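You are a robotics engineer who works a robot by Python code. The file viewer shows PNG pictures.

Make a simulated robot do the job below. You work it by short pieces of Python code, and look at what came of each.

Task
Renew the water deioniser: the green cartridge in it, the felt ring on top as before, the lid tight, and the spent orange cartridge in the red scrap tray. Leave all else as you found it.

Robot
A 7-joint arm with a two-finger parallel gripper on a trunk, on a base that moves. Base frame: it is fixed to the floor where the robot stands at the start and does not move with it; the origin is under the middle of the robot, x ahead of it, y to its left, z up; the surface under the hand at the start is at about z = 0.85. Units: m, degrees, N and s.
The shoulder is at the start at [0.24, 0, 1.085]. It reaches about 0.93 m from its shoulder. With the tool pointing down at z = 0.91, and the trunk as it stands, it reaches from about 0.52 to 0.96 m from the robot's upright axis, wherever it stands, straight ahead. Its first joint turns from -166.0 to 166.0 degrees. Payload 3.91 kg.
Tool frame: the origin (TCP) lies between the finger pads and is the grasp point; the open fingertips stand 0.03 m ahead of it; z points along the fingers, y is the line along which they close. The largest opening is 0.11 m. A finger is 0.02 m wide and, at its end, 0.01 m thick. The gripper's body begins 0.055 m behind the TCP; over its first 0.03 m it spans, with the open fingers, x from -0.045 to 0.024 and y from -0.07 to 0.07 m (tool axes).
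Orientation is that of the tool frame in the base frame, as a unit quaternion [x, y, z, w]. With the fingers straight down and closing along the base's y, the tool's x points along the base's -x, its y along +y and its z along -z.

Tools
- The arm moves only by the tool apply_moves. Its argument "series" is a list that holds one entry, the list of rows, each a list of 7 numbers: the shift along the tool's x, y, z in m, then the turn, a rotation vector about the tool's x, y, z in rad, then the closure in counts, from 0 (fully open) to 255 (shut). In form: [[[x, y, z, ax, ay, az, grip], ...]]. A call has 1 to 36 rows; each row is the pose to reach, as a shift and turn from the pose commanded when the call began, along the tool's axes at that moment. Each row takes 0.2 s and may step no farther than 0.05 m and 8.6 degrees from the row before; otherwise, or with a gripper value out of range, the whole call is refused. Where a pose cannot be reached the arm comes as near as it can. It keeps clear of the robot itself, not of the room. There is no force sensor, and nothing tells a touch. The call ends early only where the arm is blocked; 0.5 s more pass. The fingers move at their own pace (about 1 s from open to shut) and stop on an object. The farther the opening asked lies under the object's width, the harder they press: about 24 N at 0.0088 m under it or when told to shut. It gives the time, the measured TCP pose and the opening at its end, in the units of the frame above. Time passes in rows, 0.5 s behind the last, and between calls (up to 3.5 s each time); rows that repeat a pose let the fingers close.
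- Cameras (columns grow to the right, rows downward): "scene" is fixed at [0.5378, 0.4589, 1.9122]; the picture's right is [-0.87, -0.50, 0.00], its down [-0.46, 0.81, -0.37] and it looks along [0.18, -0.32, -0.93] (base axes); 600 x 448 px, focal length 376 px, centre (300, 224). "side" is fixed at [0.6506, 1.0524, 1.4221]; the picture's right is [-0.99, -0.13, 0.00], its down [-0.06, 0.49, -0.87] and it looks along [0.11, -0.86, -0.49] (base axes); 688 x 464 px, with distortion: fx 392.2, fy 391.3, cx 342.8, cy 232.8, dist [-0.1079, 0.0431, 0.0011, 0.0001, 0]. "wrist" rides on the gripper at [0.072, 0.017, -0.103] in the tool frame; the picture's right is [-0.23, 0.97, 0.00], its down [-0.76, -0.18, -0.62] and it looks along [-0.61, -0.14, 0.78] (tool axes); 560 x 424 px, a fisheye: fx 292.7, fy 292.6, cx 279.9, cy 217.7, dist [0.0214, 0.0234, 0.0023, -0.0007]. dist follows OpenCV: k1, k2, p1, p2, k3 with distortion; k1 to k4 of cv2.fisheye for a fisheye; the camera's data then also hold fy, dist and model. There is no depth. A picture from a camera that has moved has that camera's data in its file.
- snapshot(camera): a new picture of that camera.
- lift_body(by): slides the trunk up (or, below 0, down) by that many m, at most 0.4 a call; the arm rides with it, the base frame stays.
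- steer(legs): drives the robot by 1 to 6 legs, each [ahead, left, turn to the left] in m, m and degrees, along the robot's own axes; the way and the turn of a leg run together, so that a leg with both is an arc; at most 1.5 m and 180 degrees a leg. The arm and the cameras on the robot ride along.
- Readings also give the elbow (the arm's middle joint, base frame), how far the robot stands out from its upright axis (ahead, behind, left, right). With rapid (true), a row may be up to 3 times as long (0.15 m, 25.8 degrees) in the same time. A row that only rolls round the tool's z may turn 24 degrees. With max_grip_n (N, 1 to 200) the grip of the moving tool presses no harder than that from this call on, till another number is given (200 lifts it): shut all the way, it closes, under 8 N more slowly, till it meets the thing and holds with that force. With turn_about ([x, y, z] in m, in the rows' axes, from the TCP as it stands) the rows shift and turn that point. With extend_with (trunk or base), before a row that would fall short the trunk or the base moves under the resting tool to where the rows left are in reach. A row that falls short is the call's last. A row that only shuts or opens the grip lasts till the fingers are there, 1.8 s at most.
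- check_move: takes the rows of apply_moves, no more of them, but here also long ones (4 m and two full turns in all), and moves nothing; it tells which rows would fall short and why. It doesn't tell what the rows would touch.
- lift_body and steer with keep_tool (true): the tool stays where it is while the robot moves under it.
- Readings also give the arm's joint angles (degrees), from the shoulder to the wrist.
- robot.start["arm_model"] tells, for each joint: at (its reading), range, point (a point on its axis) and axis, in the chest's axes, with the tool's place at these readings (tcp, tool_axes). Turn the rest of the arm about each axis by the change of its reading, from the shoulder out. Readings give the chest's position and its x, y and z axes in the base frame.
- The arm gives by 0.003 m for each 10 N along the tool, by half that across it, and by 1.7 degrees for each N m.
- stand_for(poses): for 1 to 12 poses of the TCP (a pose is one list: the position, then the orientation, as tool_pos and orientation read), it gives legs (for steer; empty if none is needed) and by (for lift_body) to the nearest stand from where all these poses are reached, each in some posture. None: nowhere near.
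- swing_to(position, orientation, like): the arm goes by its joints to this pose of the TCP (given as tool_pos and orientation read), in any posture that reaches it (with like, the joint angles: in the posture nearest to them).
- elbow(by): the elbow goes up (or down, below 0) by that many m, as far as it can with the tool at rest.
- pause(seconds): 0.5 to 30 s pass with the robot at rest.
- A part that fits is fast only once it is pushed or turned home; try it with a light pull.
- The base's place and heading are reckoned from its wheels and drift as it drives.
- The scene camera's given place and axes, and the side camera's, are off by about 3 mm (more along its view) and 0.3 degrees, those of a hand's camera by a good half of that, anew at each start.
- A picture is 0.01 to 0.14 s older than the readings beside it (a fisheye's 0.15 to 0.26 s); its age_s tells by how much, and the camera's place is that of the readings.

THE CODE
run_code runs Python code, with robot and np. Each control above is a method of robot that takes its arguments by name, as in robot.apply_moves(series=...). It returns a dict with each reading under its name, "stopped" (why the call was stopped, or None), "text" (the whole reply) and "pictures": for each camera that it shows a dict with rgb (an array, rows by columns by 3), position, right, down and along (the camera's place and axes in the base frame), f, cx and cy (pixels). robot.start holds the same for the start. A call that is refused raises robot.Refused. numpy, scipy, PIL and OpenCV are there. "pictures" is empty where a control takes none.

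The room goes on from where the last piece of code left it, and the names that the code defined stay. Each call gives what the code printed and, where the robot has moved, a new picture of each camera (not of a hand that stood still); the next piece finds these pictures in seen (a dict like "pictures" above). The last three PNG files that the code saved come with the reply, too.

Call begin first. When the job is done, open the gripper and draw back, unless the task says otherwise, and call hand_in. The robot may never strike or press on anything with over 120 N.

Request:
begin()

```text
The code runs in /workdir/runs/start0.
t: 0.0
tool_pos: [0.5332, 0.1551, 1.2179]
orientation: [0.0, 1.0, -0.001, 0.0]
width: 0.1099
joint angles: [39.4, 118.5, -52.3, 109.4, -47.9, 110.4, -92.3]
elbow: [0.4931, -0.1732, 1.2756]
trunk travel left (down, up): [-0.6, 0.082]
robot x, y, heading: [0.0002, -0.0026, -0.2]
stands out: [0.588, 0.34, 0.34, 0.34]
chest position: [0.1405, -0.0013, 1.0849]
chest axes: [[1.0, 0.0, 0.0], [0.0, 1.0, 0.0], [0.0, 0.0, 1.0]]
at 0 s; pictures: scene, wrist, side
```

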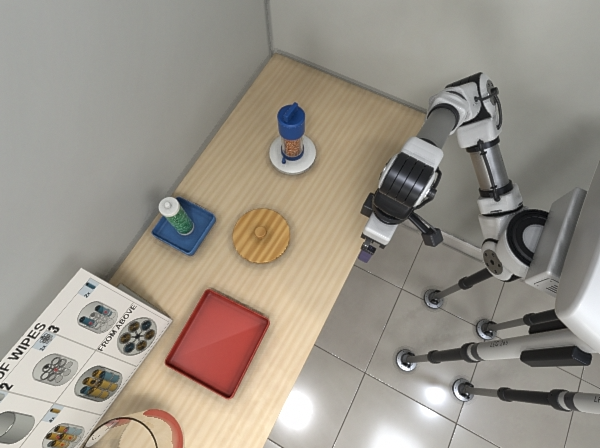

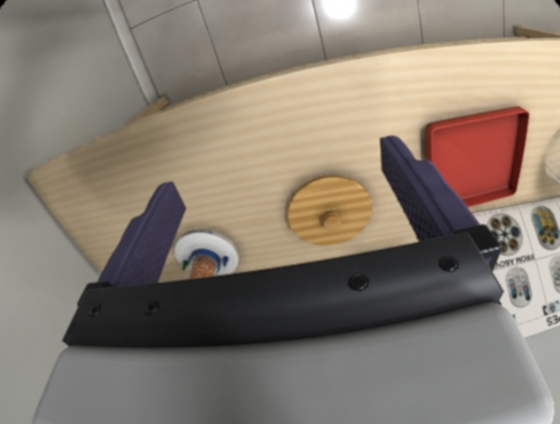

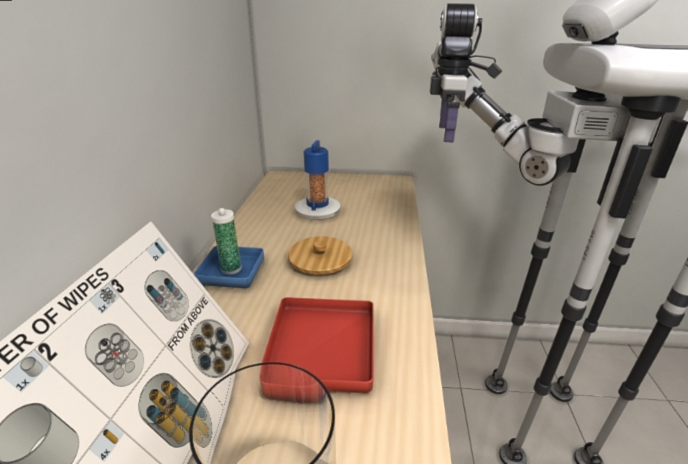

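```python
import os, json
from PIL import Image
print(os.getcwd(), os.listdir('.'))
s=robot.start
for k,v in s.items():
    if k!='pictures': print(k, v)
for c,p in s['pictures'].items():
    print(c, {k:(v if k!='rgb' else v.shape) for k,v in p.items()})
def crop(p, box, scale, name):
    im=Image.fromarray(np.asarray(p['rgb']).astype(np.uint8)).crop(box)
    im=im.resize((im.width*scale, im.height*scale), Image.BICUBIC); im.save(name)
crop(s['pictures']['scene'],(140,80,340,280),5,'a.png')
crop(s['pictures']['side'],(180,120,380,300),5,'b.png')
```

```text
/workdir/runs/start0 ['now.json', '.link', '.new', '.mark', '.shown', 'printed.txt', 'pics']
stopped None
text t: 0.0
tool_pos: [0.5332, 0.1551, 1.2179]
orientation: [0.0, 1.0, -0.001, 0.0]
width: 0.1099
joint angles: [39.4, 118.5, -52.3, 109.4, -47.9, 110.4, -92.3]
elbow: [0.4931, -0.1732, 1.2756]
trunk travel left (down, up): [-0.6, 0.082]
robot x, y, heading: [0.0002, -0.0026, -0.2]
stands out: [0.588, 0.34, 0.34, 0.34]
chest position: [0.1405, -0.0013, 1.0849]
chest axes: [[1.0, 0.0, 0.0], [0.0, 1.0, 0.0], [0.0, 0.0, 1.0]]
t 0.0
tool_pos [0.5332, 0.1551, 1.2179]
orientation [0.0, 1.0, -0.001, 0.0]
width 0.1099
joint angles [39.4, 118.5, -52.3, 109.4, -47.9, 110.4, -92.3]
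elbow [0.4931, -0.1732, 1.2756]
trunk travel left (down, up) [-0.6, 0.082]
robot x, y, heading [0.0002, -0.0026, -0.2]
stands out [0.588, 0.34, 0.34, 0.34]
chest position [0.1405, -0.0013, 1.0849]
chest axes [[1.0, 0.0, 0.0], [0.0, 1.0, 0.0], [0.0, 0.0, 1.0]]
arm_model {'at': [39.4, 118.49, -52.35, 109.35, -47.94, 110.38, -92.26], 'range': [[-164.0, 164.0], [-66.0, 124.0], [-147.0, 147.0], [2.0, 147.0], [-164.0, 164.0], [-115.0, 115.0], [-172.0, 172.0]], 'point': [[0.1, 0.0, 0.1], [0.1, 0.0, 0.0], [0.1733, -0.0602, 0.0515], [0.3543, -0.1727, 0.1907], [0.3843, -0.0741, 0.253], [0.3933, 0.1552, 0.3383], [0.3933, 0.1552, 0.2683]], 'axis': [[0.0, 0.0, -1.0], [-0.6347, -0.7727, 0.0], [0.6791, -0.5578, 0.4771], [-0.6796, -0.2323, 0.6958], [0.0366, 0.9366, 0.3484], [-0.9992, 0.0391, -0.0002], [0.0002, 0.0002, -1.0]], 'slides': [False, False, False, False, False, False, False], 'tcp': [0.3933, 0.1553, 0.1333], 'tool_axes': [[-1.0, -0.0003, -0.0002], [-0.0003, 1.0, 0.0002], [0.0002, 0.0002, -1.0]]}
scene {'position': array([0.5378, 0.4589, 1.9122]), 'right': array([-0.8677, -0.4972,  0.    ]), 'down': array([-0.4623,  0.8068, -0.368 ]), 'along': array([ 0.183 , -0.3193, -0.9298]), 'f': 375.8, 'cx': 300.0, 'cy': 224.0, 'age_s': 0.103, 'rgb': (448, 600, 3)}
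wrist {'position': array([0.4602, 0.172 , 1.3224]), 'right': array([2.261e-01, 9.741e-01, 9.000e-04]), 'down': array([ 0.761 , -0.1772,  0.624 ]), 'along': array([ 0.608 , -0.1404, -0.7814]), 'f': 292.7, 'cx': 279.9, 'cy': 217.7, 'fy': 292.6, 'dist': array([ 0.0214,  0.0234,  0.0023, -0.0007]), 'model': 'fisheye', 'age_s': 0.19, 'rgb': (424, 560, 3)}
side {'position': array([0.6506, 1.0524, 1.4221]), 'right': array([-0.9915, -0.13  ,  0.    ]), 'down': array([-0.0639,  0.4875, -0.8708]), 'along': array([ 0.1132, -0.8634, -0.4917]), 'f': 392.2, 'cx': 342.8, 'cy': 232.8, 'fy': 391.3, 'dist': array([-1.079e-01,  4.310e-02,  1.100e-03,  1.000e-04,  0.000e+00]), 'model': 'radial', 'age_s': 0.08, 'rgb': (464, 688, 3)}
at 0 s; pictures: a.png, b.png
```

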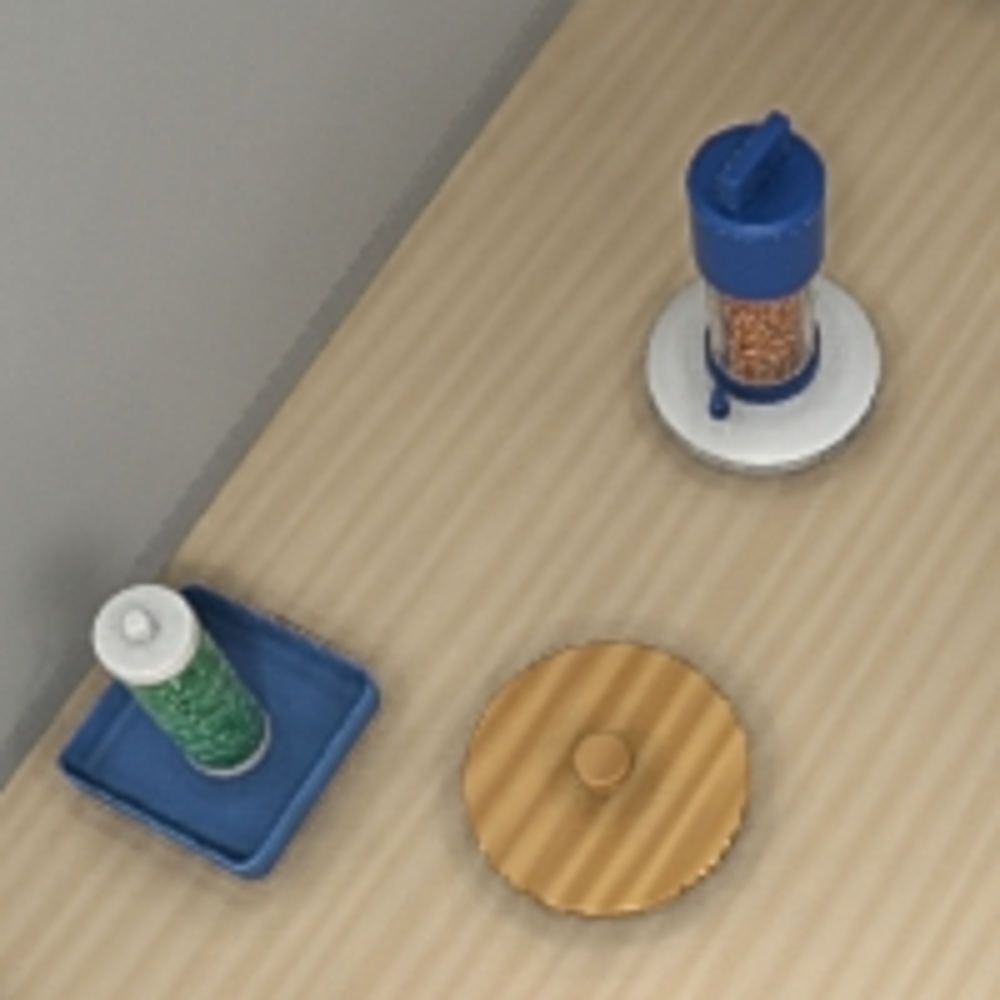

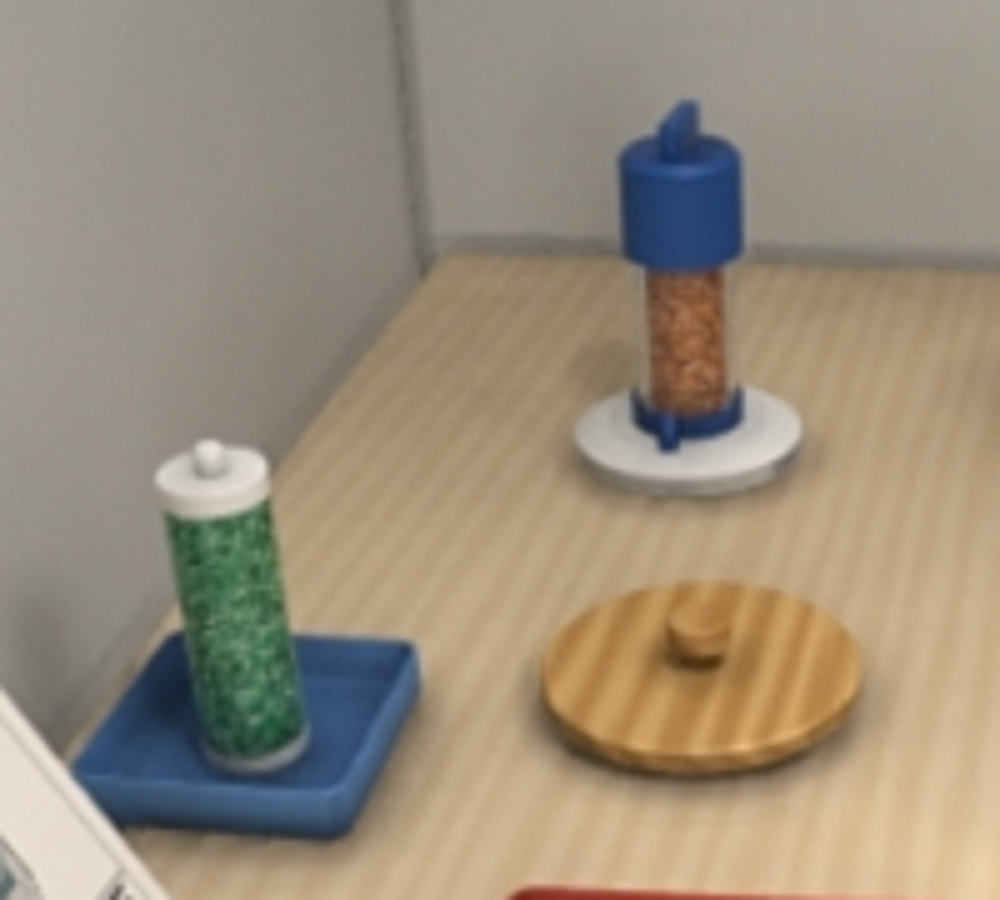

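```python
import cv2
from scipy.spatial.transform import Rotation as Rot
def camR(p): 
    R=np.array([p['right'],p['down'],p['along']],float)
    u,_,vt=np.linalg.svd(R); return u@vt
def K_(p): return np.array([[p['f'],0,p['cx']],[0,p.get('fy',p['f']),p['cy']],[0,0,1.]])
def ray(p,uv):
    pts=np.array(uv,float).reshape(1,1,2)
    m=p.get('model')
    if m=='fisheye': n=cv2.fisheye.undistortPoints(pts,K_(p),np.array(p['dist'],float)).ravel()
    elif m: n=cv2.undistortPoints(pts,K_(p),np.array(p['dist'],float)).ravel()
    else: n=np.array([(uv[0]-p['cx'])/p['f'],(uv[1]-p['cy'])/p['f']])
    d=camR(p).T@np.array([n[0],n[1],1.]); return np.array(p['position'],float), d/np.linalg.norm(d)
def proj(p,X):
    X=np.atleast_2d(np.array(X,float)); Xc=(X-np.array(p['position']))@camR(p).T
    m=p.get('model')
    if m=='fisheye':
        r=np.hypot(Xc[:,0],Xc[:,1]); th=np.arctan2(r,Xc[:,2]); k=p['dist']
        td=th*(1+k[0]*th**2+k[1]*th**4+k[2]*th**6+k[3]*th**8); sc=td/np.maximum(r,1e-12)
        return np.c_[p['f']*Xc[:,0]*sc+p['cx'],p['fy']*Xc[:,1]*sc+p['cy']]
    d=np.array(p['dist'],float) if m else np.zeros(5)
    return cv2.projectPoints(Xc,np.zeros(3),np.zeros(3),K_(p),d)[0].reshape(-1,2)
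def onz(p,uv,z):
    o,d=ray(p,uv); return o+d*(z-o[2])/d[2]
def tri(*obs):
    A=np.zeros((3,3));b=np.zeros(3);rs=[]
    for p,uv in obs:
        o,d=ray(p,uv);M=np.eye(3)-np.outer(d,d);A+=M;b+=M@o;rs.append((o,M))
    X=np.linalg.solve(A,b); return X,[round(float(np.linalg.norm(M@(X-o))),4) for o,M in rs]
np.set_printoptions(precision=4,suppress=True)
P0=s['pictures']; sc=P0['scene']; sd=P0['side']
def A(u,v): return (140+u/5-.5,80+v/5-.5)
def B(u,v): return (180+u/5-.5,120+v/5-.5)
print('lid top c',tri((sc,A(756,174)),(sd,B(680,155))))
print('rib far',tri((sc,A(778,116)),(sd,B(688,102))))
print('rib near',tri((sc,A(730,180)),(sd,B(670,125))))
print('base',tri((sc,A(763,360)),(sd,B(688,430))))
print('green nip',tri((sc,A(137,622)),(sd,B(208,447))))
print('green top',tri((sc,A(146,630)),(sd,B(212,472))))
print('green bot',tri((sc,A(226,732)),(sd,B(256,745))))
print('wood knob',tri((sc,A(603,760)),(sd,B(699,620))))
print('blue corner',tri((sc,A(378,690)),(sd,B(414,645))))
print('blue corner',tri((sc,A(252,872)),(sd,B(345,795))))
print('blue corner',tri((sc,A(62,762)),(sd,B(74,770))))
print('table corner',tri((sc,(276,54)),(sd,(268,170.5))))
print('table corner',tri((sc,(428,114)),(sd,(414,175))))
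for a,b in [((209,288),(282,298)),((270,320),(373,302)),((230,397),(373,390)),((164,361),(260,384))]:
    print('red',tri((sc,a),(sd,b)))
```

```text
lid top c (array([ 0.8911, -0.1097,  1.0497]), [0.0025, 0.0025])
rib far (array([ 0.8889, -0.1306,  1.0776]), [0.0022, 0.0022])
rib near (array([ 0.8903, -0.0812,  1.0773]), [0.002, 0.002])
base (array([ 0.8917, -0.1105,  0.859 ]), [0.0021, 0.0021])
green nip (array([1.0401, 0.277 , 1.0241]), [0.0002, 0.0002])
green top (array([1.041 , 0.2755, 1.0102]), [0.0003, 0.0003])
green bot (array([1.0443, 0.2737, 0.8525]), [0.0016, 0.0016])
wood knob (array([0.8267, 0.1864, 0.8922]), [0.0004, 0.0004])
blue corner (array([0.9727, 0.212 , 0.8797]), [0.0021, 0.0021])
blue corner (array([0.9693, 0.3406, 0.8765]), [0.0009, 0.0009])
blue corner (array([1.1061, 0.3415, 0.8777]), [0.0002, 0.0002])
table corner (array([ 1.166 , -0.4555,  0.8427]), [0.001, 0.001])
table corner (array([ 0.5623, -0.4819,  0.8438]), [0.0051, 0.0051])
red (array([0.8702, 0.3945, 0.8708]), [0.0025, 0.0025])
red (array([0.6729, 0.3844, 0.8738]), [0.0009, 0.0009])
red (array([0.6608, 0.5987, 0.8533]), [0.0039, 0.0039])
red (array([0.8606, 0.6126, 0.8526]), [0.0041, 0.0041])
at 0 s; pictures: none, as the robot has not moved
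```

```python
def Rdown(yaw=0.0):
    # yaw about base z; 0: tool x along -x, y along +y
    return Rot.from_euler('z',yaw,degrees=True).as_matrix()@np.diag([-1.,1,-1])
def q_(R): return Rot.from_matrix(R).as_quat().tolist()
def pose(p,R): return list(map(float,p))+q_(R)
ps=[pose((0.891,-0.11,1.06),Rdown()),pose((0.891,-0.11,1.25),Rdown()),pose((1.041,0.275,1.0),Rdown()),pose((1.041,0.275,1.2),Rdown()),pose((0.765,0.5,1.0),Rdown())]
print(robot.stand_for(poses=ps))
print(robot.stand_for(poses=ps[:2]))
```

```text
{'stopped': None, 'text': 'legs: [[0.3, 0.15, 0.0]]\nby: 0.0', 'legs': [[0.3, 0.15, 0.0]], 'by': 0.0, 'pictures': {}}
{'stopped': None, 'text': 'legs: [[0.225, 0.0, 0.0]]\nby: 0.0', 'legs': [[0.225, 0.0, 0.0]], 'by': 0.0, 'pictures': {}}
at 0 s; pictures: scene, wrist, side
```

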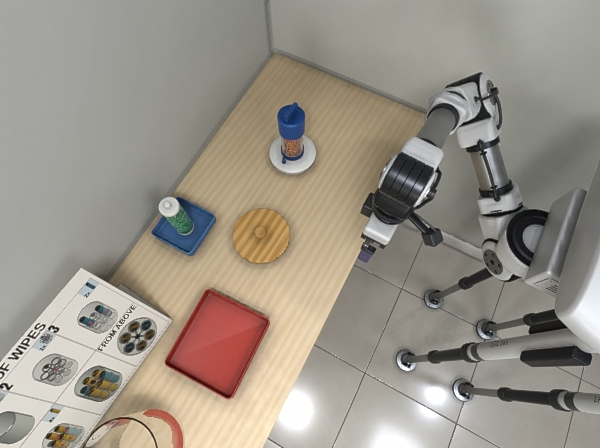

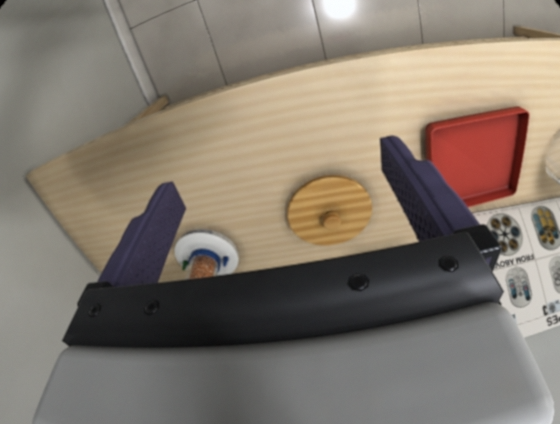

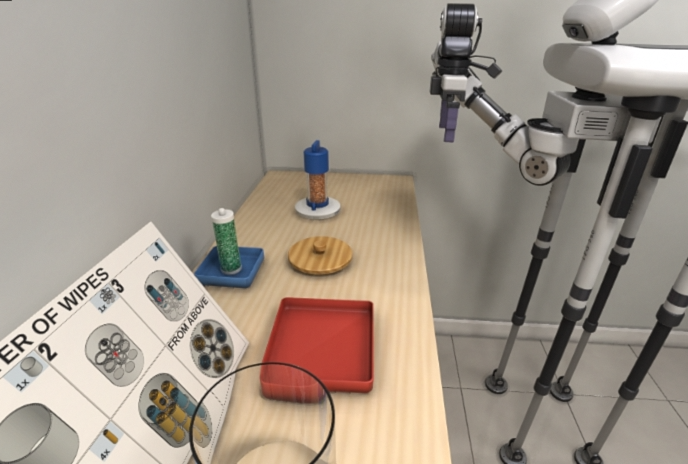

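```python
for a,b in [((433,298),(497,382)),((405,359),(512,453)),((485,328),(561,390)),((462,389),(587,458))]:
    print('foot',tri((sc,a),(sd,b)))
for uv in [(428,114),(357,262),(300,380),(265,447)]: print('edge',onz(sc,uv,0.85))
for uv in [(414,176),(430,300),(447,460)]: print('edge',onz(sd,uv,0.85))
for uv in [(276,54),(200,160),(120,270)]: print('back',onz(sc,uv,0.85))
print(onz(P0['wrist'],(165,101),0.0),onz(P0['wrist'],(516,32),0.0))
AM=s['arm_model']
def fk(q):
    T=np.eye(4); pts=[]
    for i in range(7):
        a=np.array(AM['axis'][i]);a=a/np.linalg.norm(a);p=np.array(AM['point'][i])
        pts.append((T@np.r_[p,1])[:3])
        R=Rot.from_rotvec(a*np.radians(q[i]-AM['at'][i])).as_matrix()
        M=np.eye(4);M[:3,:3]=R;M[:3,3]=p-R@p;T=T@M
    return (T@np.r_[AM['tcp'],1])[:3], T[:3,:3]@np.array(AM['tool_axes']).T, np.array(pts)
from scipy.optimize import least_squares
lo=np.array(AM['range'])[:,0];hi=np.array(AM['range'])[:,1]
def ik(p,R,chest,q0):
    q0=np.clip(q0,lo+.1,hi-.1)
    def f(q):
        x,Rr,_=fk(q); return np.r_[(x+chest-p)*1000,Rot.from_matrix(Rr@R.T).as_rotvec()*300,(q-q0)*0.005]
    r=least_squares(f,q0,bounds=(lo,hi)); return r.x, np.linalg.norm(r.fun[:6])
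for bx,by,bz in [(0.2,0.08,0.08),(0.25,0.1,0.08),(0.25,0.1,0)]:
  ch=np.array([0.1405+bx,by,1.085+bz]); print(bx,by,bz)
  for p in [(0.891,-0.11,1.06),(0.891,-0.11,1.22),(1.041,0.275,1.0),(1.041,0.275,1.2),(0.765,0.5,0.95)]:
    q,e=ik(np.array(p),Rdown(),ch,np.array(AM['at'])); print(p,q.round(0),round(e,2))
```

```text
foot (array([ 0.1239, -0.1791,  0.0074]), [0.0052, 0.0052])
foot (array([0.1304, 0.1582, 0.0096]), [0.0035, 0.0035])
foot (array([-0.1597, -0.1728, -0.0055]), [0.006, 0.006])
foot (array([-0.1546,  0.1454,  0.0003]), [0.0022, 0.0022])
edge [ 0.5672 -0.4776  0.85  ]
edge [0.5429 0.115  0.85  ]
edge [0.529  0.4742 0.85  ]
edge [0.5281 0.6492 0.85  ]
edge [ 0.5587 -0.452   0.85  ]
edge [0.5437 0.3326 0.85  ]
edge [0.5386 0.7117 0.85  ]
back [ 1.1605 -0.4491  0.85  ]
back [1.1412 0.0615 0.85  ]
back [1.1283 0.4781 0.85  ]
[ 0.6774 -0.4352  0.    ] [0.624  1.3131 0.    ]
0.2 0.08 0.08
(0.891, -0.11, 1.06) [  75.   96.  -80.  104.  -82.   98. -150.] 0.0
(0.891, -0.11, 1.22) [  70.  104.  -64.   91.  -74.  115. -152.] 0.0
(1.041, 0.275, 1.0) [  17.   95.  -91.   69.  -85.   91. -127.] 0.0
(1.041, 0.275, 1.2) [  10.  110.  -83.   53.  -78.  107. -134.] 0.0
(0.765, 0.5, 0.95) [ -4.  92. -93.  97. -88.  87. -79.] 0.0
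0.25 0.1 0.08
(0.891, -0.11, 1.06) [  84.   94.  -78.  112.  -81.  100. -151.] 0.0
(0.891, -0.11, 1.22) [  78.  103.  -62.   99.  -71.  115. -152.] 0.0
(1.041, 0.275, 1.0) [  25.   95.  -90.   85.  -85.   91. -120.] 0.0
(1.041, 0.275, 1.2) [  21.  110.  -78.   72.  -74.  107. -125.] 0.0
(0.765, 0.5, 0.95) [ -2.  92. -93. 107. -89.  86. -71.] 0.0
0.25 0.1 0
(0.891, -0.11, 1.06) [  80.   96.  -67.  107.  -77.  110. -150.] 0.0
(0.891, -0.11, 1.22) [  79.  116.  -63.   88.  -62.  115. -157.] 0.0
(1.041, 0.275, 1.0) [  24.  101.  -85.   82.  -80.   97. -121.] 0.0
(1.041, 0.275, 1.2) [  16.  116.  -77.   59.  -73.  114. -130.] 0.0
(0.765, 0.5, 0.95) [ -2. 101. -88. 106. -79.  89. -72.] 0.0
at 0 s; pictures: none, as the robot has not moved
```

```python
def show(r):
    print({k:r[k] for k in ['t','tool_pos','orientation','width','joint angles','elbow','robot x, y, heading','chest position','stopped'] if k in r})
r=robot.lift_body(by=0.075); show(r)
r=robot.steer(legs=[[0.22,0.08,0]]); show(r); print(r['text'])
```

```text
{'t': 1.4, 'tool_pos': [0.5341, 0.1555, 1.2924], 'orientation': [0.0, 1.0, -0.001, 0.0], 'width': 0.1099, 'joint angles': [39.3, 118.6, -52.2, 109.1, -47.9, 110.6, -92.3], 'elbow': [0.4954, -0.173, 1.3464], 'robot x, y, heading': [0.0002, -0.0026, -0.2], 'chest position': [0.1398, -0.0003, 1.1578], 'stopped': None}
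{'t': 3.5, 'tool_pos': [0.7549, 0.2341, 1.2937], 'orientation': [0.001, 1.0, -0.001, 0.0], 'width': 0.1099, 'joint angles': [39.3, 118.6, -52.2, 109.0, -47.9, 110.6, -92.3], 'elbow': [0.7139, -0.094, 1.3503], 'robot x, y, heading': [0.2202, 0.0838, -0.2], 'chest position': [0.3603, 0.0797, 1.1571], 'stopped': None}
t: 3.5
tool_pos: [0.7549, 0.2341, 1.2937]
orientation: [0.001, 1.0, -0.001, 0.0]
width: 0.1099
joint angles: [39.3, 118.6, -52.2, 109.0, -47.9, 110.6, -92.3]
elbow: [0.7139, -0.094, 1.3503]
trunk travel left (down, up): [-0.673, 0.01]
robot x, y, heading: [0.2202, 0.0838, -0.2]
stands out: [0.588, 0.34, 0.34, 0.34]
chest position: [0.3603, 0.0797, 1.1571]
chest axes: [[1.0, -0.0015, -0.0005], [0.0015, 1.0, -0.0001], [0.0005, 0.0001, 1.0]]
at 3 s; pictures: scene, wrist, side
```

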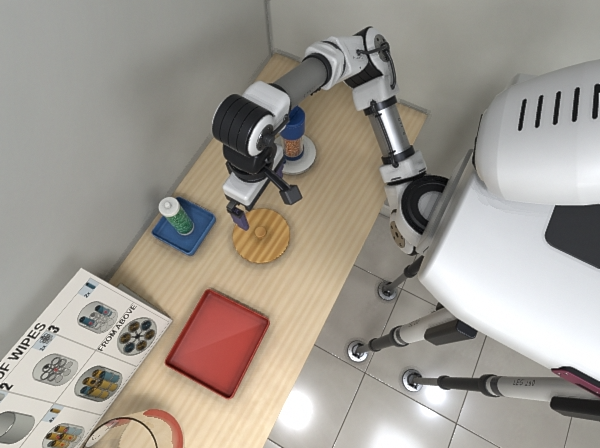

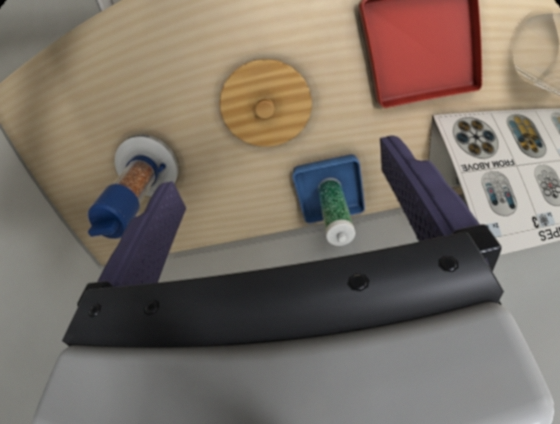

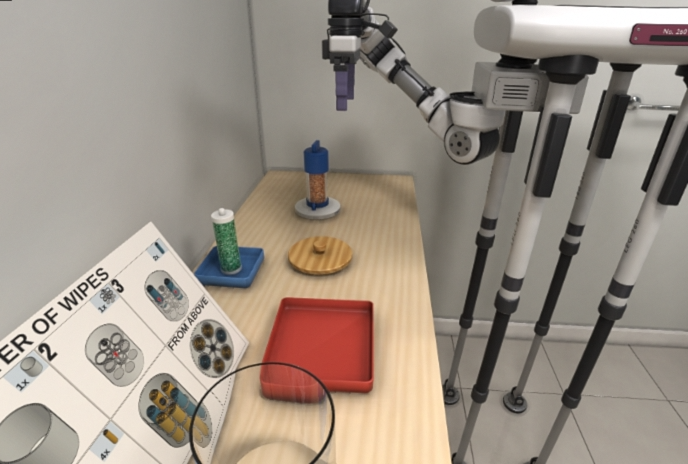

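```python
ST={'r':r,'grip':0}
def meas(r=None):
    r=r or ST['r']; return np.array(r['tool_pos'],float), Rot.from_quat(r['orientation']).as_matrix()
ST['cmd']=meas()
def sync(): ST['cmd']=meas()
def rows_for(wps,grip,step,astep,start):
    p0,R0=start; rows=[]; pc,Rc=p0,R0
    for w in wps:
        p,R=np.array(w[0],float),w[1]
        rv=Rot.from_matrix(Rc.T@R).as_rotvec()
        n=max(1,int(np.ceil(np.linalg.norm(p-pc)/step-1e-6)),int(np.ceil(np.degrees(np.linalg.norm(rv))/astep-1e-6)))
        for i in range(1,n+1):
            pi=pc+(p-pc)*i/n; Ri=Rc@Rot.from_rotvec(rv*i/n).as_matrix()
            rows.append((pi,Ri))
        pc,Rc=p,R
    return rows
def rel(rows,start,grip):
    p0,R0=start
    return [[float(x) for x in np.r_[R0.T@(p-p0),Rot.from_matrix(R0.T@R).as_rotvec()]]+[int(grip)] for p,R in rows]
def yaw_of(R): return float(np.degrees(np.arctan2(-R[0,1],R[1,1])))
def brief(r):
    p,R=meas(r)
    print('t',r['t'],'p',p,'yaw %.1f tilt %.2f'%(yaw_of(R),np.degrees(np.arccos(np.clip(-R[2,2],-1,1)))),'w',r['width'],'q',r['joint angles'],'el',r['elbow'],'STOP:'+str(r['stopped']) if r['stopped'] else '')
def path(wps,grip=None,step=0.03,astep=6,hold=0,quiet=False,**kw):
    if grip is None: grip=ST['grip']
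    ST['grip']=grip
    rows=rows_for(wps,grip,step,astep,ST['cmd']); rows+= [rows[-1]]*hold
    while rows:
        n=0
        while n<min(36,len(rows)) and np.linalg.norm(Rot.from_matrix(ST['cmd'][1].T@rows[n][1]).as_rotvec())<np.radians(170): n+=1
        ch,rows=rows[:n],rows[n:]
        r=robot.apply_moves(series=[rel(ch,ST['cmd'],grip)],**kw); ST['r']=r
        if r['stopped']:
            print(r['text']); sync(); break
        ST['cmd']=ch[-1]
    if not quiet: brief(r)
    return r
def go(p=None,R=None,**kw):
    return path([(ST['cmd'][0] if p is None else p, ST['cmd'][1] if R is None else R)],**kw)
def goabs(p,R,**kw):
    r=go(p,R,quiet=True,**kw)
    if not r['stopped']:
        pm,Rm=meas()
        if np.linalg.norm(pm-p)>0.0012 or np.degrees(Rot.from_matrix(Rm.T@R).magnitude())>0.4:
            sync(); r=go(p,R,quiet=True)
    brief(r); return r
def check(p,R):
    print(robot.check_move(series=[rel([(np.array(p,float),R)],ST['cmd'],ST['grip'])])['text'])
def snap(c): return robot.snapshot(camera=c)['pictures'][c]
check((0.83,-0.11,1.2),Rdown(0))
r=goabs(np.array([0.83,-0.11,1.18]),Rdown(0)); print(r['text']); print(r['pictures'].keys())
```

```text
every row is in reach
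t 7.2 p [ 0.8307 -0.1109  1.1809] yaw -0.1 tilt 0.11 w 0.1099 q [84.8, 105.5, -65.5, 109.3, -66.3, 106.7, -148.6] el [0.5241, -0.2593, 1.267] 
t: 7.2
tool_pos: [0.8307, -0.1109, 1.1809]
orientation: [0.001, 1.0, -0.001, 0.0]
width: 0.1099
joint angles: [84.8, 105.5, -65.5, 109.3, -66.3, 106.7, -148.6]
elbow: [0.5241, -0.2593, 1.267]
joints allow a turn about the tool's z of: [40.0, -20.0]
trunk travel left (down, up): [-0.673, 0.01]
robot x, y, heading: [0.2207, 0.084, -0.2]
stands out: [0.66, 0.34, 0.34, 0.411]
chest position: [0.3609, 0.0796, 1.1578]
chest axes: [[1.0, -0.0015, 0.0], [0.0015, 1.0, 0.0], [0.0, 0.0, 1.0]]
dict_keys([])
at 7 s; pictures: scene, wrist, side
```

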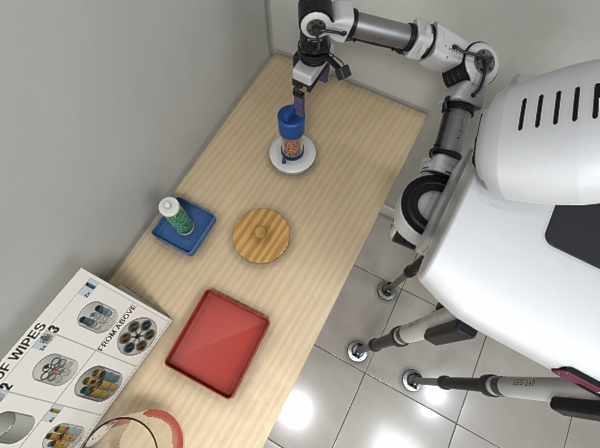

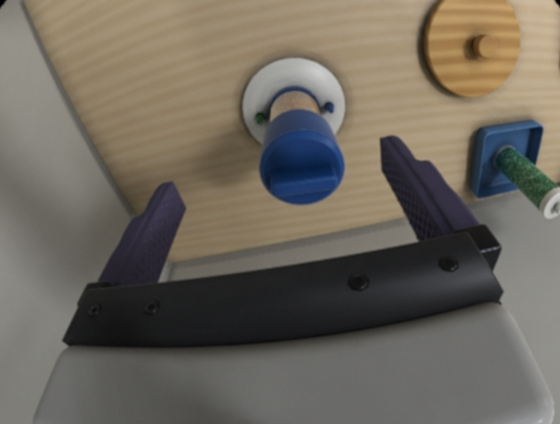

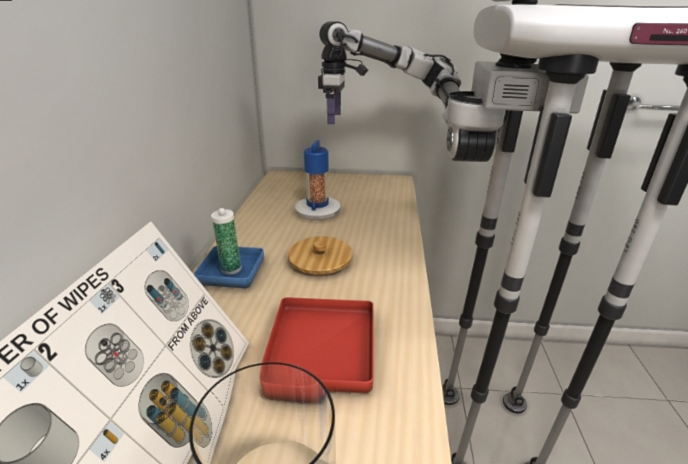

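```python
V={}
V['a']=snap('wrist')
def zoom(p,c,half,scale,name,marks=None,lines=None,gamma=1.0):
    hx,hy=(half,half) if np.isscalar(half) else half
    x0,y0=int(c[0]-hx),int(c[1]-hy)
    a=np.asarray(p['rgb']).astype(float)
    a=(255*(a/255)**gamma).astype(np.uint8)
    im=np.array(Image.fromarray(a).crop((x0,y0,x0+2*hx,y0+2*hy)).resize((2*hx*scale,2*hy*scale),Image.BICUBIC))
    T=lambda uv:(int(round((uv[0]-x0+.5)*scale-.5)),int(round((uv[1]-y0+.5)*scale-.5)))
    if lines is not None:
        for L in lines:
            for uv in proj(p,L): cv2.circle(im,T(uv),1,(255,255,0),-1)
    if marks is not None:
        for uv in proj(p,marks): cv2.drawMarker(im,T(uv),(255,0,0),cv2.MARKER_CROSS,12,1)
    if name: Image.fromarray(im).save(name); print(name,'origin',x0,y0,'scale',scale)
    return im
def circ(c,rad,n=48): 
    t=np.linspace(0,2*np.pi,n,endpoint=False); return np.c_[c[0]+rad*np.cos(t),c[1]+rad*np.sin(t),np.full(n,c[2])]
zoom(V['a'],(295,130),90,5,'a.png',gamma=0.7)
goabs(np.array([0.76,-0.11,1.06]),Rdown(0)); V['b']=snap('wrist')
zoom(V['b'],(280,170),150,3,'b.png',gamma=0.7)
```

```text
a.png origin 205 40 scale 5
t 9.4 p [ 0.7606 -0.1095  1.0586] yaw 0.5 tilt 0.00 w 0.1099 q [98.5, 99.0, -75.5, 129.6, -73.9, 95.2, -147.5] el [0.4401, -0.2731, 1.2209] 
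b.png origin 130 20 scale 3
at 9 s; pictures: scene, wrist, side, a.png, b.png
```

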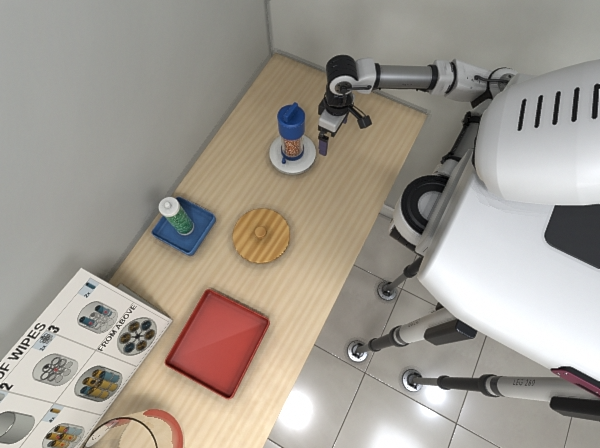

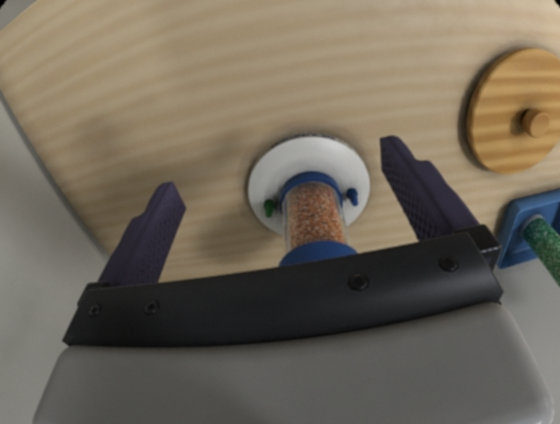

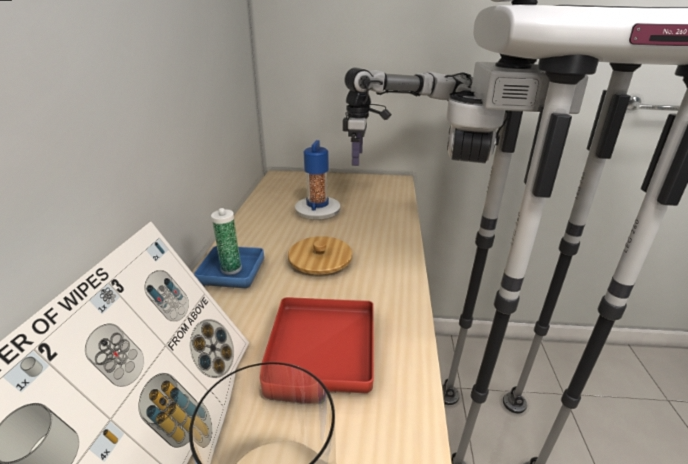

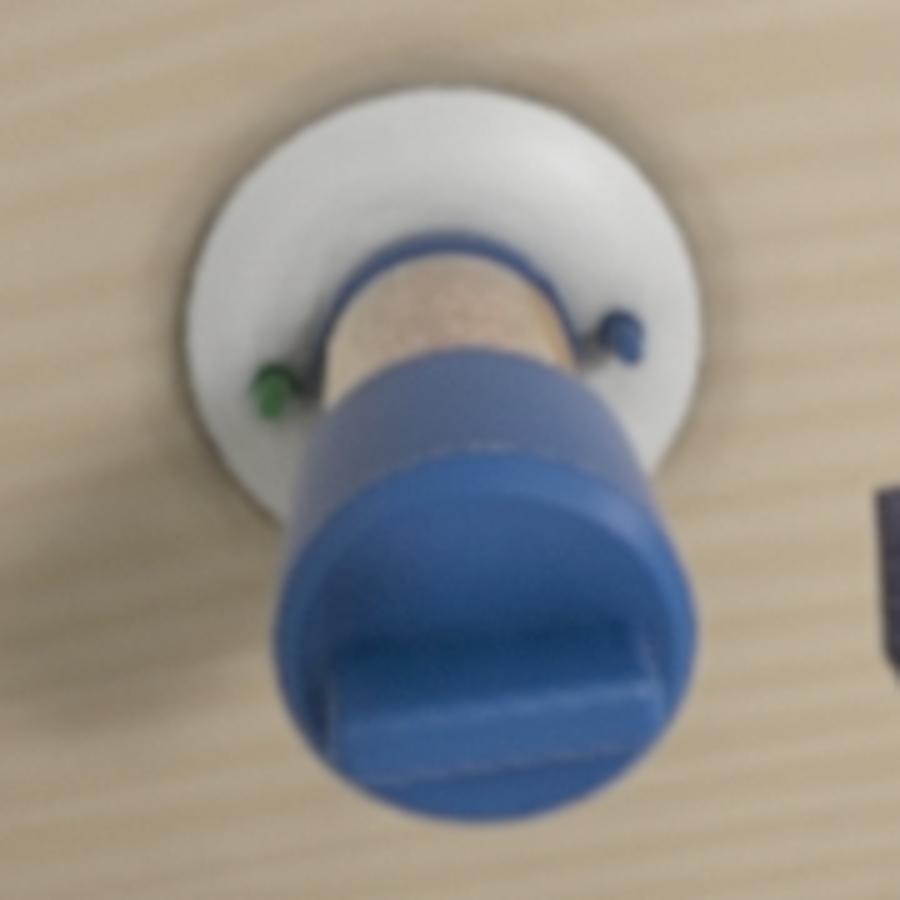

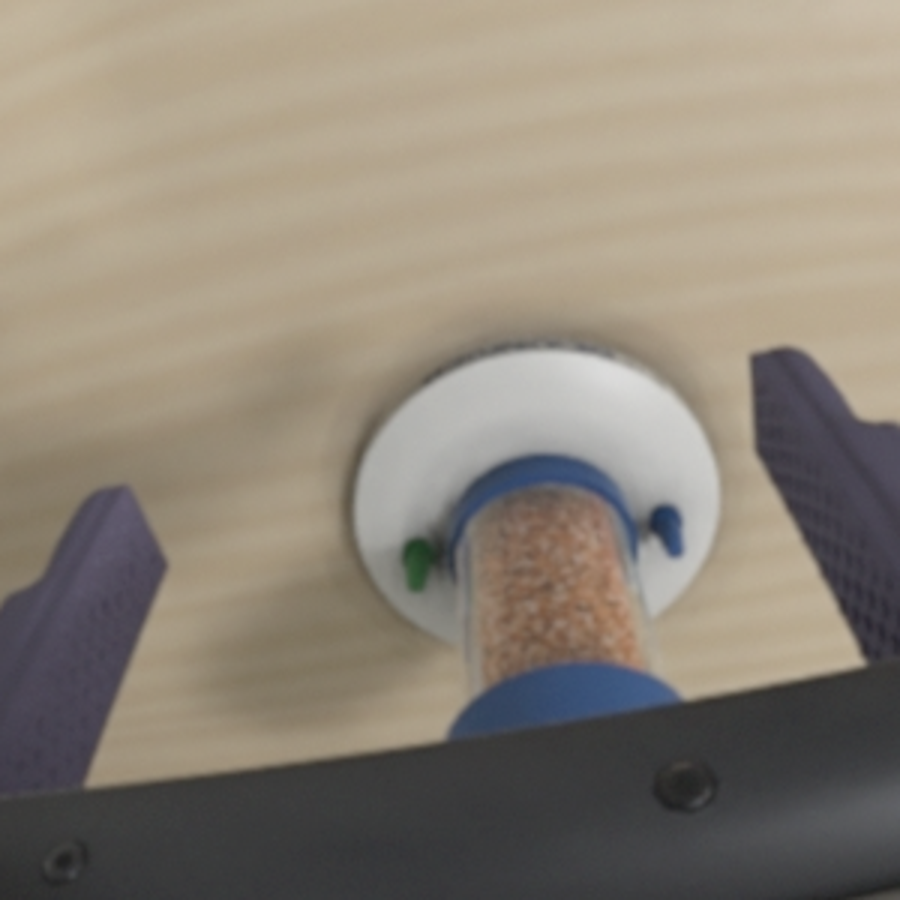

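```python
go(np.array([0.78,-0.11,1.15]),Rdown(0))
ims=[]
for y in [0,-90,-180,-270]:
    goabs(np.array([0.891,-0.11,1.14]),Rdown(y),astep=8,hold=1); V['l%d'%y]=snap('wrist'); V['l%d'%y]['tool']=meas()
    ims.append(zoom(V['l%d'%y],(290,110),110,3,None,gamma=0.7,lines=[circ((0.891,-0.11,1.05),0.036),circ((0.891,-0.11,0.865),0.07)]))
Image.fromarray(np.vstack([np.hstack(ims[:2]),np.hstack(ims[2:])])).save('a.png')
```

```text
t 10.7 p [ 0.779  -0.1099  1.1501] yaw 0.5 tilt 0.11 w 0.1099 q [94.4, 105.1, -66.1, 120.1, -64.4, 102.0, -148.8] el [0.4661, -0.2665, 1.2639] 
t 12.4 p [ 0.8914 -0.1103  1.1398] yaw -0.2 tilt 0.00 w 0.1099 q [77.8, 106.3, -75.1, 102.5, -70.5, 100.4, -151.4] el [0.5674, -0.2494, 1.2697] 
t 15.6 p [ 0.8929 -0.1084  1.1398] yaw -90.0 tilt 0.32 w 0.1099 q [79.0, 112.2, -79.3, 102.4, -66.2, 95.2, -63.6] el [0.5587, -0.2385, 1.2988] 
t 18.8 p [ 0.8896 -0.1114  1.1414] yaw -180.0 tilt 0.23 w 0.1099 q [79.6, 111.9, -78.9, 102.8, -66.2, 95.0, 26.4] el [0.5532, -0.2423, 1.2976] 
t 22.4 p [ 0.8914 -0.1087  1.1397] yaw 90.1 tilt 0.11 w 0.1099 q [79.1, 112.0, -79.3, 102.3, -66.0, 95.1, 116.2] el [0.5561, -0.2407, 1.2946]
at 22 s; pictures: scene, wrist, side, a.png
```

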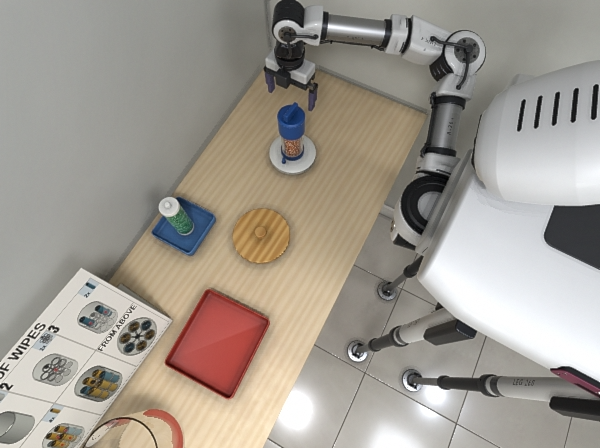

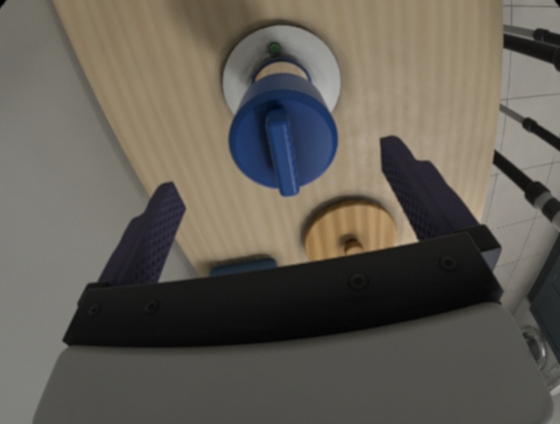

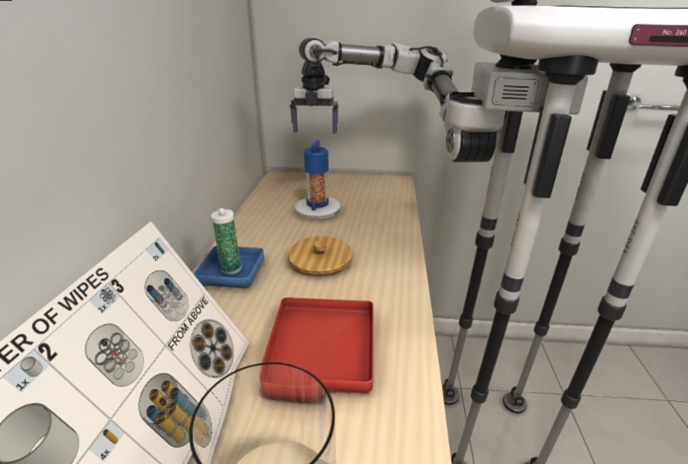

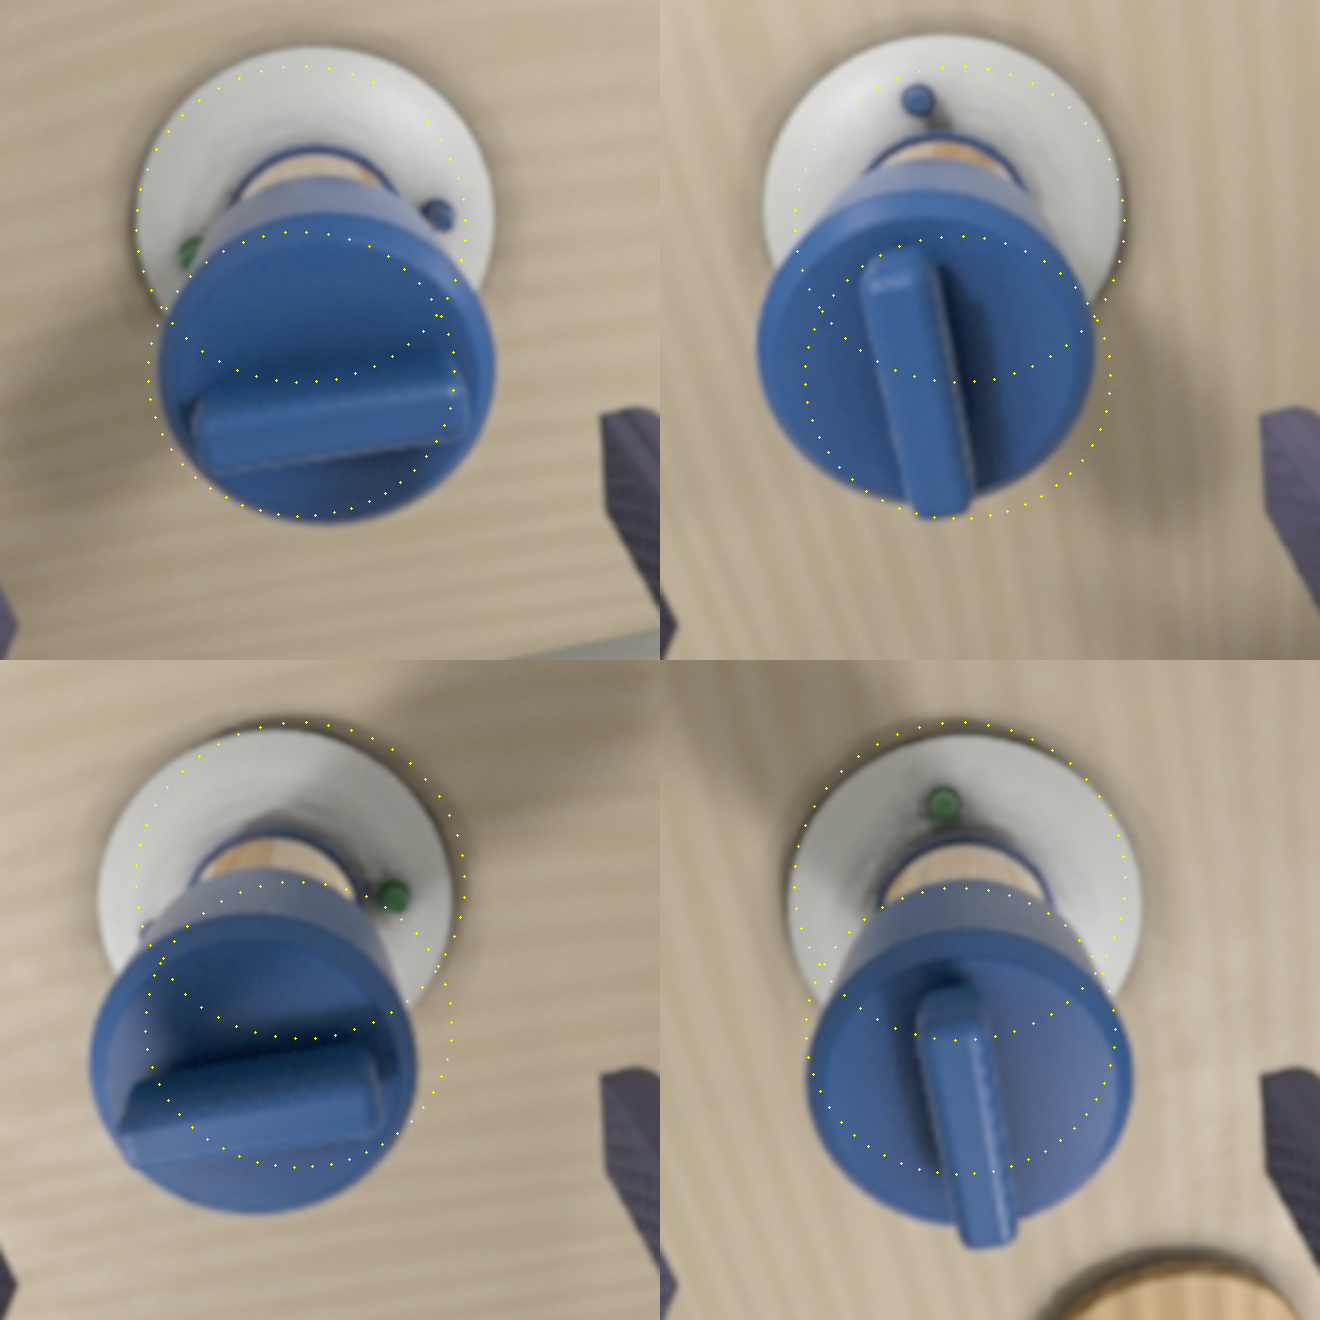

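```python
from scipy.ndimage import map_coordinates, gaussian_filter
def edges(p,c,rad,feat,angs,search=8,sign=-1,minq=0):
    # feat: image->scalar, high inside. returns px points
    F=gaussian_filter(feat(np.asarray(p['rgb']).astype(float)),0.7); out=[]
    for t in np.radians(angs):
        u=np.array([np.cos(t),np.sin(t),0]); X=np.array(c)+rad*u
        a,b,d=proj(p,[X,X+0.001*np.array([-u[1],u[0],0]),X+0.001*u]); tg=b-a; n=np.array([tg[1],-tg[0]]); n/=np.linalg.norm(n)
        if n@(d-a)<0:n=-n
        ss=np.arange(-search,search+.01,0.1); P=a+ss[:,None]*n
        v=map_coordinates(F,[P[:,1],P[:,0]],order=3,mode='nearest'); g=np.gradient(v,0.1)*sign
        i=np.argmax(g)
        if 2<i<len(ss)-3 and g[i]>minq: out.append(P[i])
    return np.array(out)
def camang(p,c): 
    d=np.array(p['position'])-c; return np.degrees(np.arctan2(d[1],d[0]))
def fitc(obs,c0,r0,fixz=None,fixr=None):
    rays=[ray(p,uv) for p,E in obs for uv in E]; O=np.array([o for o,d in rays]);D=np.array([d for o,d in rays])
    def un(x): return x[0],x[1],(x[2] if fixz is None else fixz),(x[3] if fixr is None else fixr)
    def f(x):
        cx,cy,z,rr=un(x); X=O+D*((z-O[:,2])/D[:,2])[:,None]; return (np.hypot(X[:,0]-cx,X[:,1]-cy)-rr)*1000
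    r=least_squares(f,np.r_[c0,r0],loss='soft_l1',f_scale=0.4,x_scale=0.001); return np.array(un(r.x)), float(np.median(np.abs(r.fun)))
blue=lambda a:(a[...,2]-a[...,0])
white=lambda a:a[...,2]
c=np.array([0.885,-0.104,1.05]);rr=0.040
keys=['l0','l-90','l-180','l-270','a']
for it in range(3):
    obs=[(V[k],edges(V[k],c,rr,blue,camang(V[k],c)+np.r_[75:150:4,210:286:4],search=7 if it==0 else 3)) for k in keys]
    x,e=fitc(obs,c,rr); c,rr=x[:3],x[3]; print('lid',x,e)
for k,o in zip(keys,obs): print(k,fitc([o],c,rr,fixz=c[2]))
LID=(c.copy(),rr)
c=np.array([0.885,-0.104,0.865]);rr=0.075
keys=['l0','l-90','l-180','l-270','a','b']
for it in range(3):
    obs=[(V[k],edges(V[k],c,rr,white,camang(V[k],c)+np.r_[-105:106:5],search=6 if it==0 else 3)) for k in keys]
    x,e=fitc(obs,c,rr); c,rr=x[:3],x[3]; print('base',x,e)
for k,o in zip(keys,obs): print(k,fitc([o],c,rr,fixz=c[2]))
BASE=(c.copy(),rr)
ims=[zoom(V['l%d'%y],(290,110),110,3,None,gamma=0.7,lines=[circ(*LID),circ(*BASE)]) for y in [0,-90,-180,-270]]
Image.fromarray(np.vstack([np.hstack(ims[:2]),np.hstack(ims[2:])])).save('a.png')
```

```text
lid [ 0.8877 -0.1025  1.056   0.0381] 0.9181384836829398
lid [ 0.8882 -0.1029  1.0563  0.0382] 0.6394174458027104
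lid [ 0.8885 -0.1031  1.0556  0.0385] 0.5799460969401482
l0 (array([ 0.8892, -0.1036,  1.0556,  0.0385]), 0.05898136163850695)
l-90 (array([ 0.8863, -0.0991,  1.0556,  0.0386]), 0.0428548350223934)
l-180 (array([ 0.8864, -0.1025,  1.0556,  0.0368]), 0.6878653485411015)
l-270 (array([ 0.8913, -0.0995,  1.0556,  0.0381]), 0.02083762273060244)
a (array([ 0.8881, -0.1024,  1.0556,  0.038 ]), 0.07196525006891372)
base [ 0.8876 -0.1015  0.8704  0.0739] 1.1819824869267888
base [ 0.8877 -0.1018  0.8705  0.0739] 1.0552186143635427
base [ 0.8877 -0.1019  0.8704  0.074 ] 0.9478204037409246
l0 (array([ 0.8894, -0.1035,  0.8704,  0.0747]), 0.07720853959523877)
l-90 (array([ 0.8858, -0.1001,  0.8704,  0.0744]), 0.04398454691685594)
l-180 (array([ 0.886 , -0.0977,  0.8704,  0.0746]), 0.06267403056101073)
l-270 (array([ 0.8912, -0.0999,  0.8704,  0.0743]), 0.09569012487381512)
a (array([ 0.8888, -0.1022,  0.8704,  0.0744]), 0.10021930849925254)
b (array([ 0.8876, -0.1019,  0.8704,  0.0743]), 0.10641965024722755)
at 22 s; pictures: a.png
```

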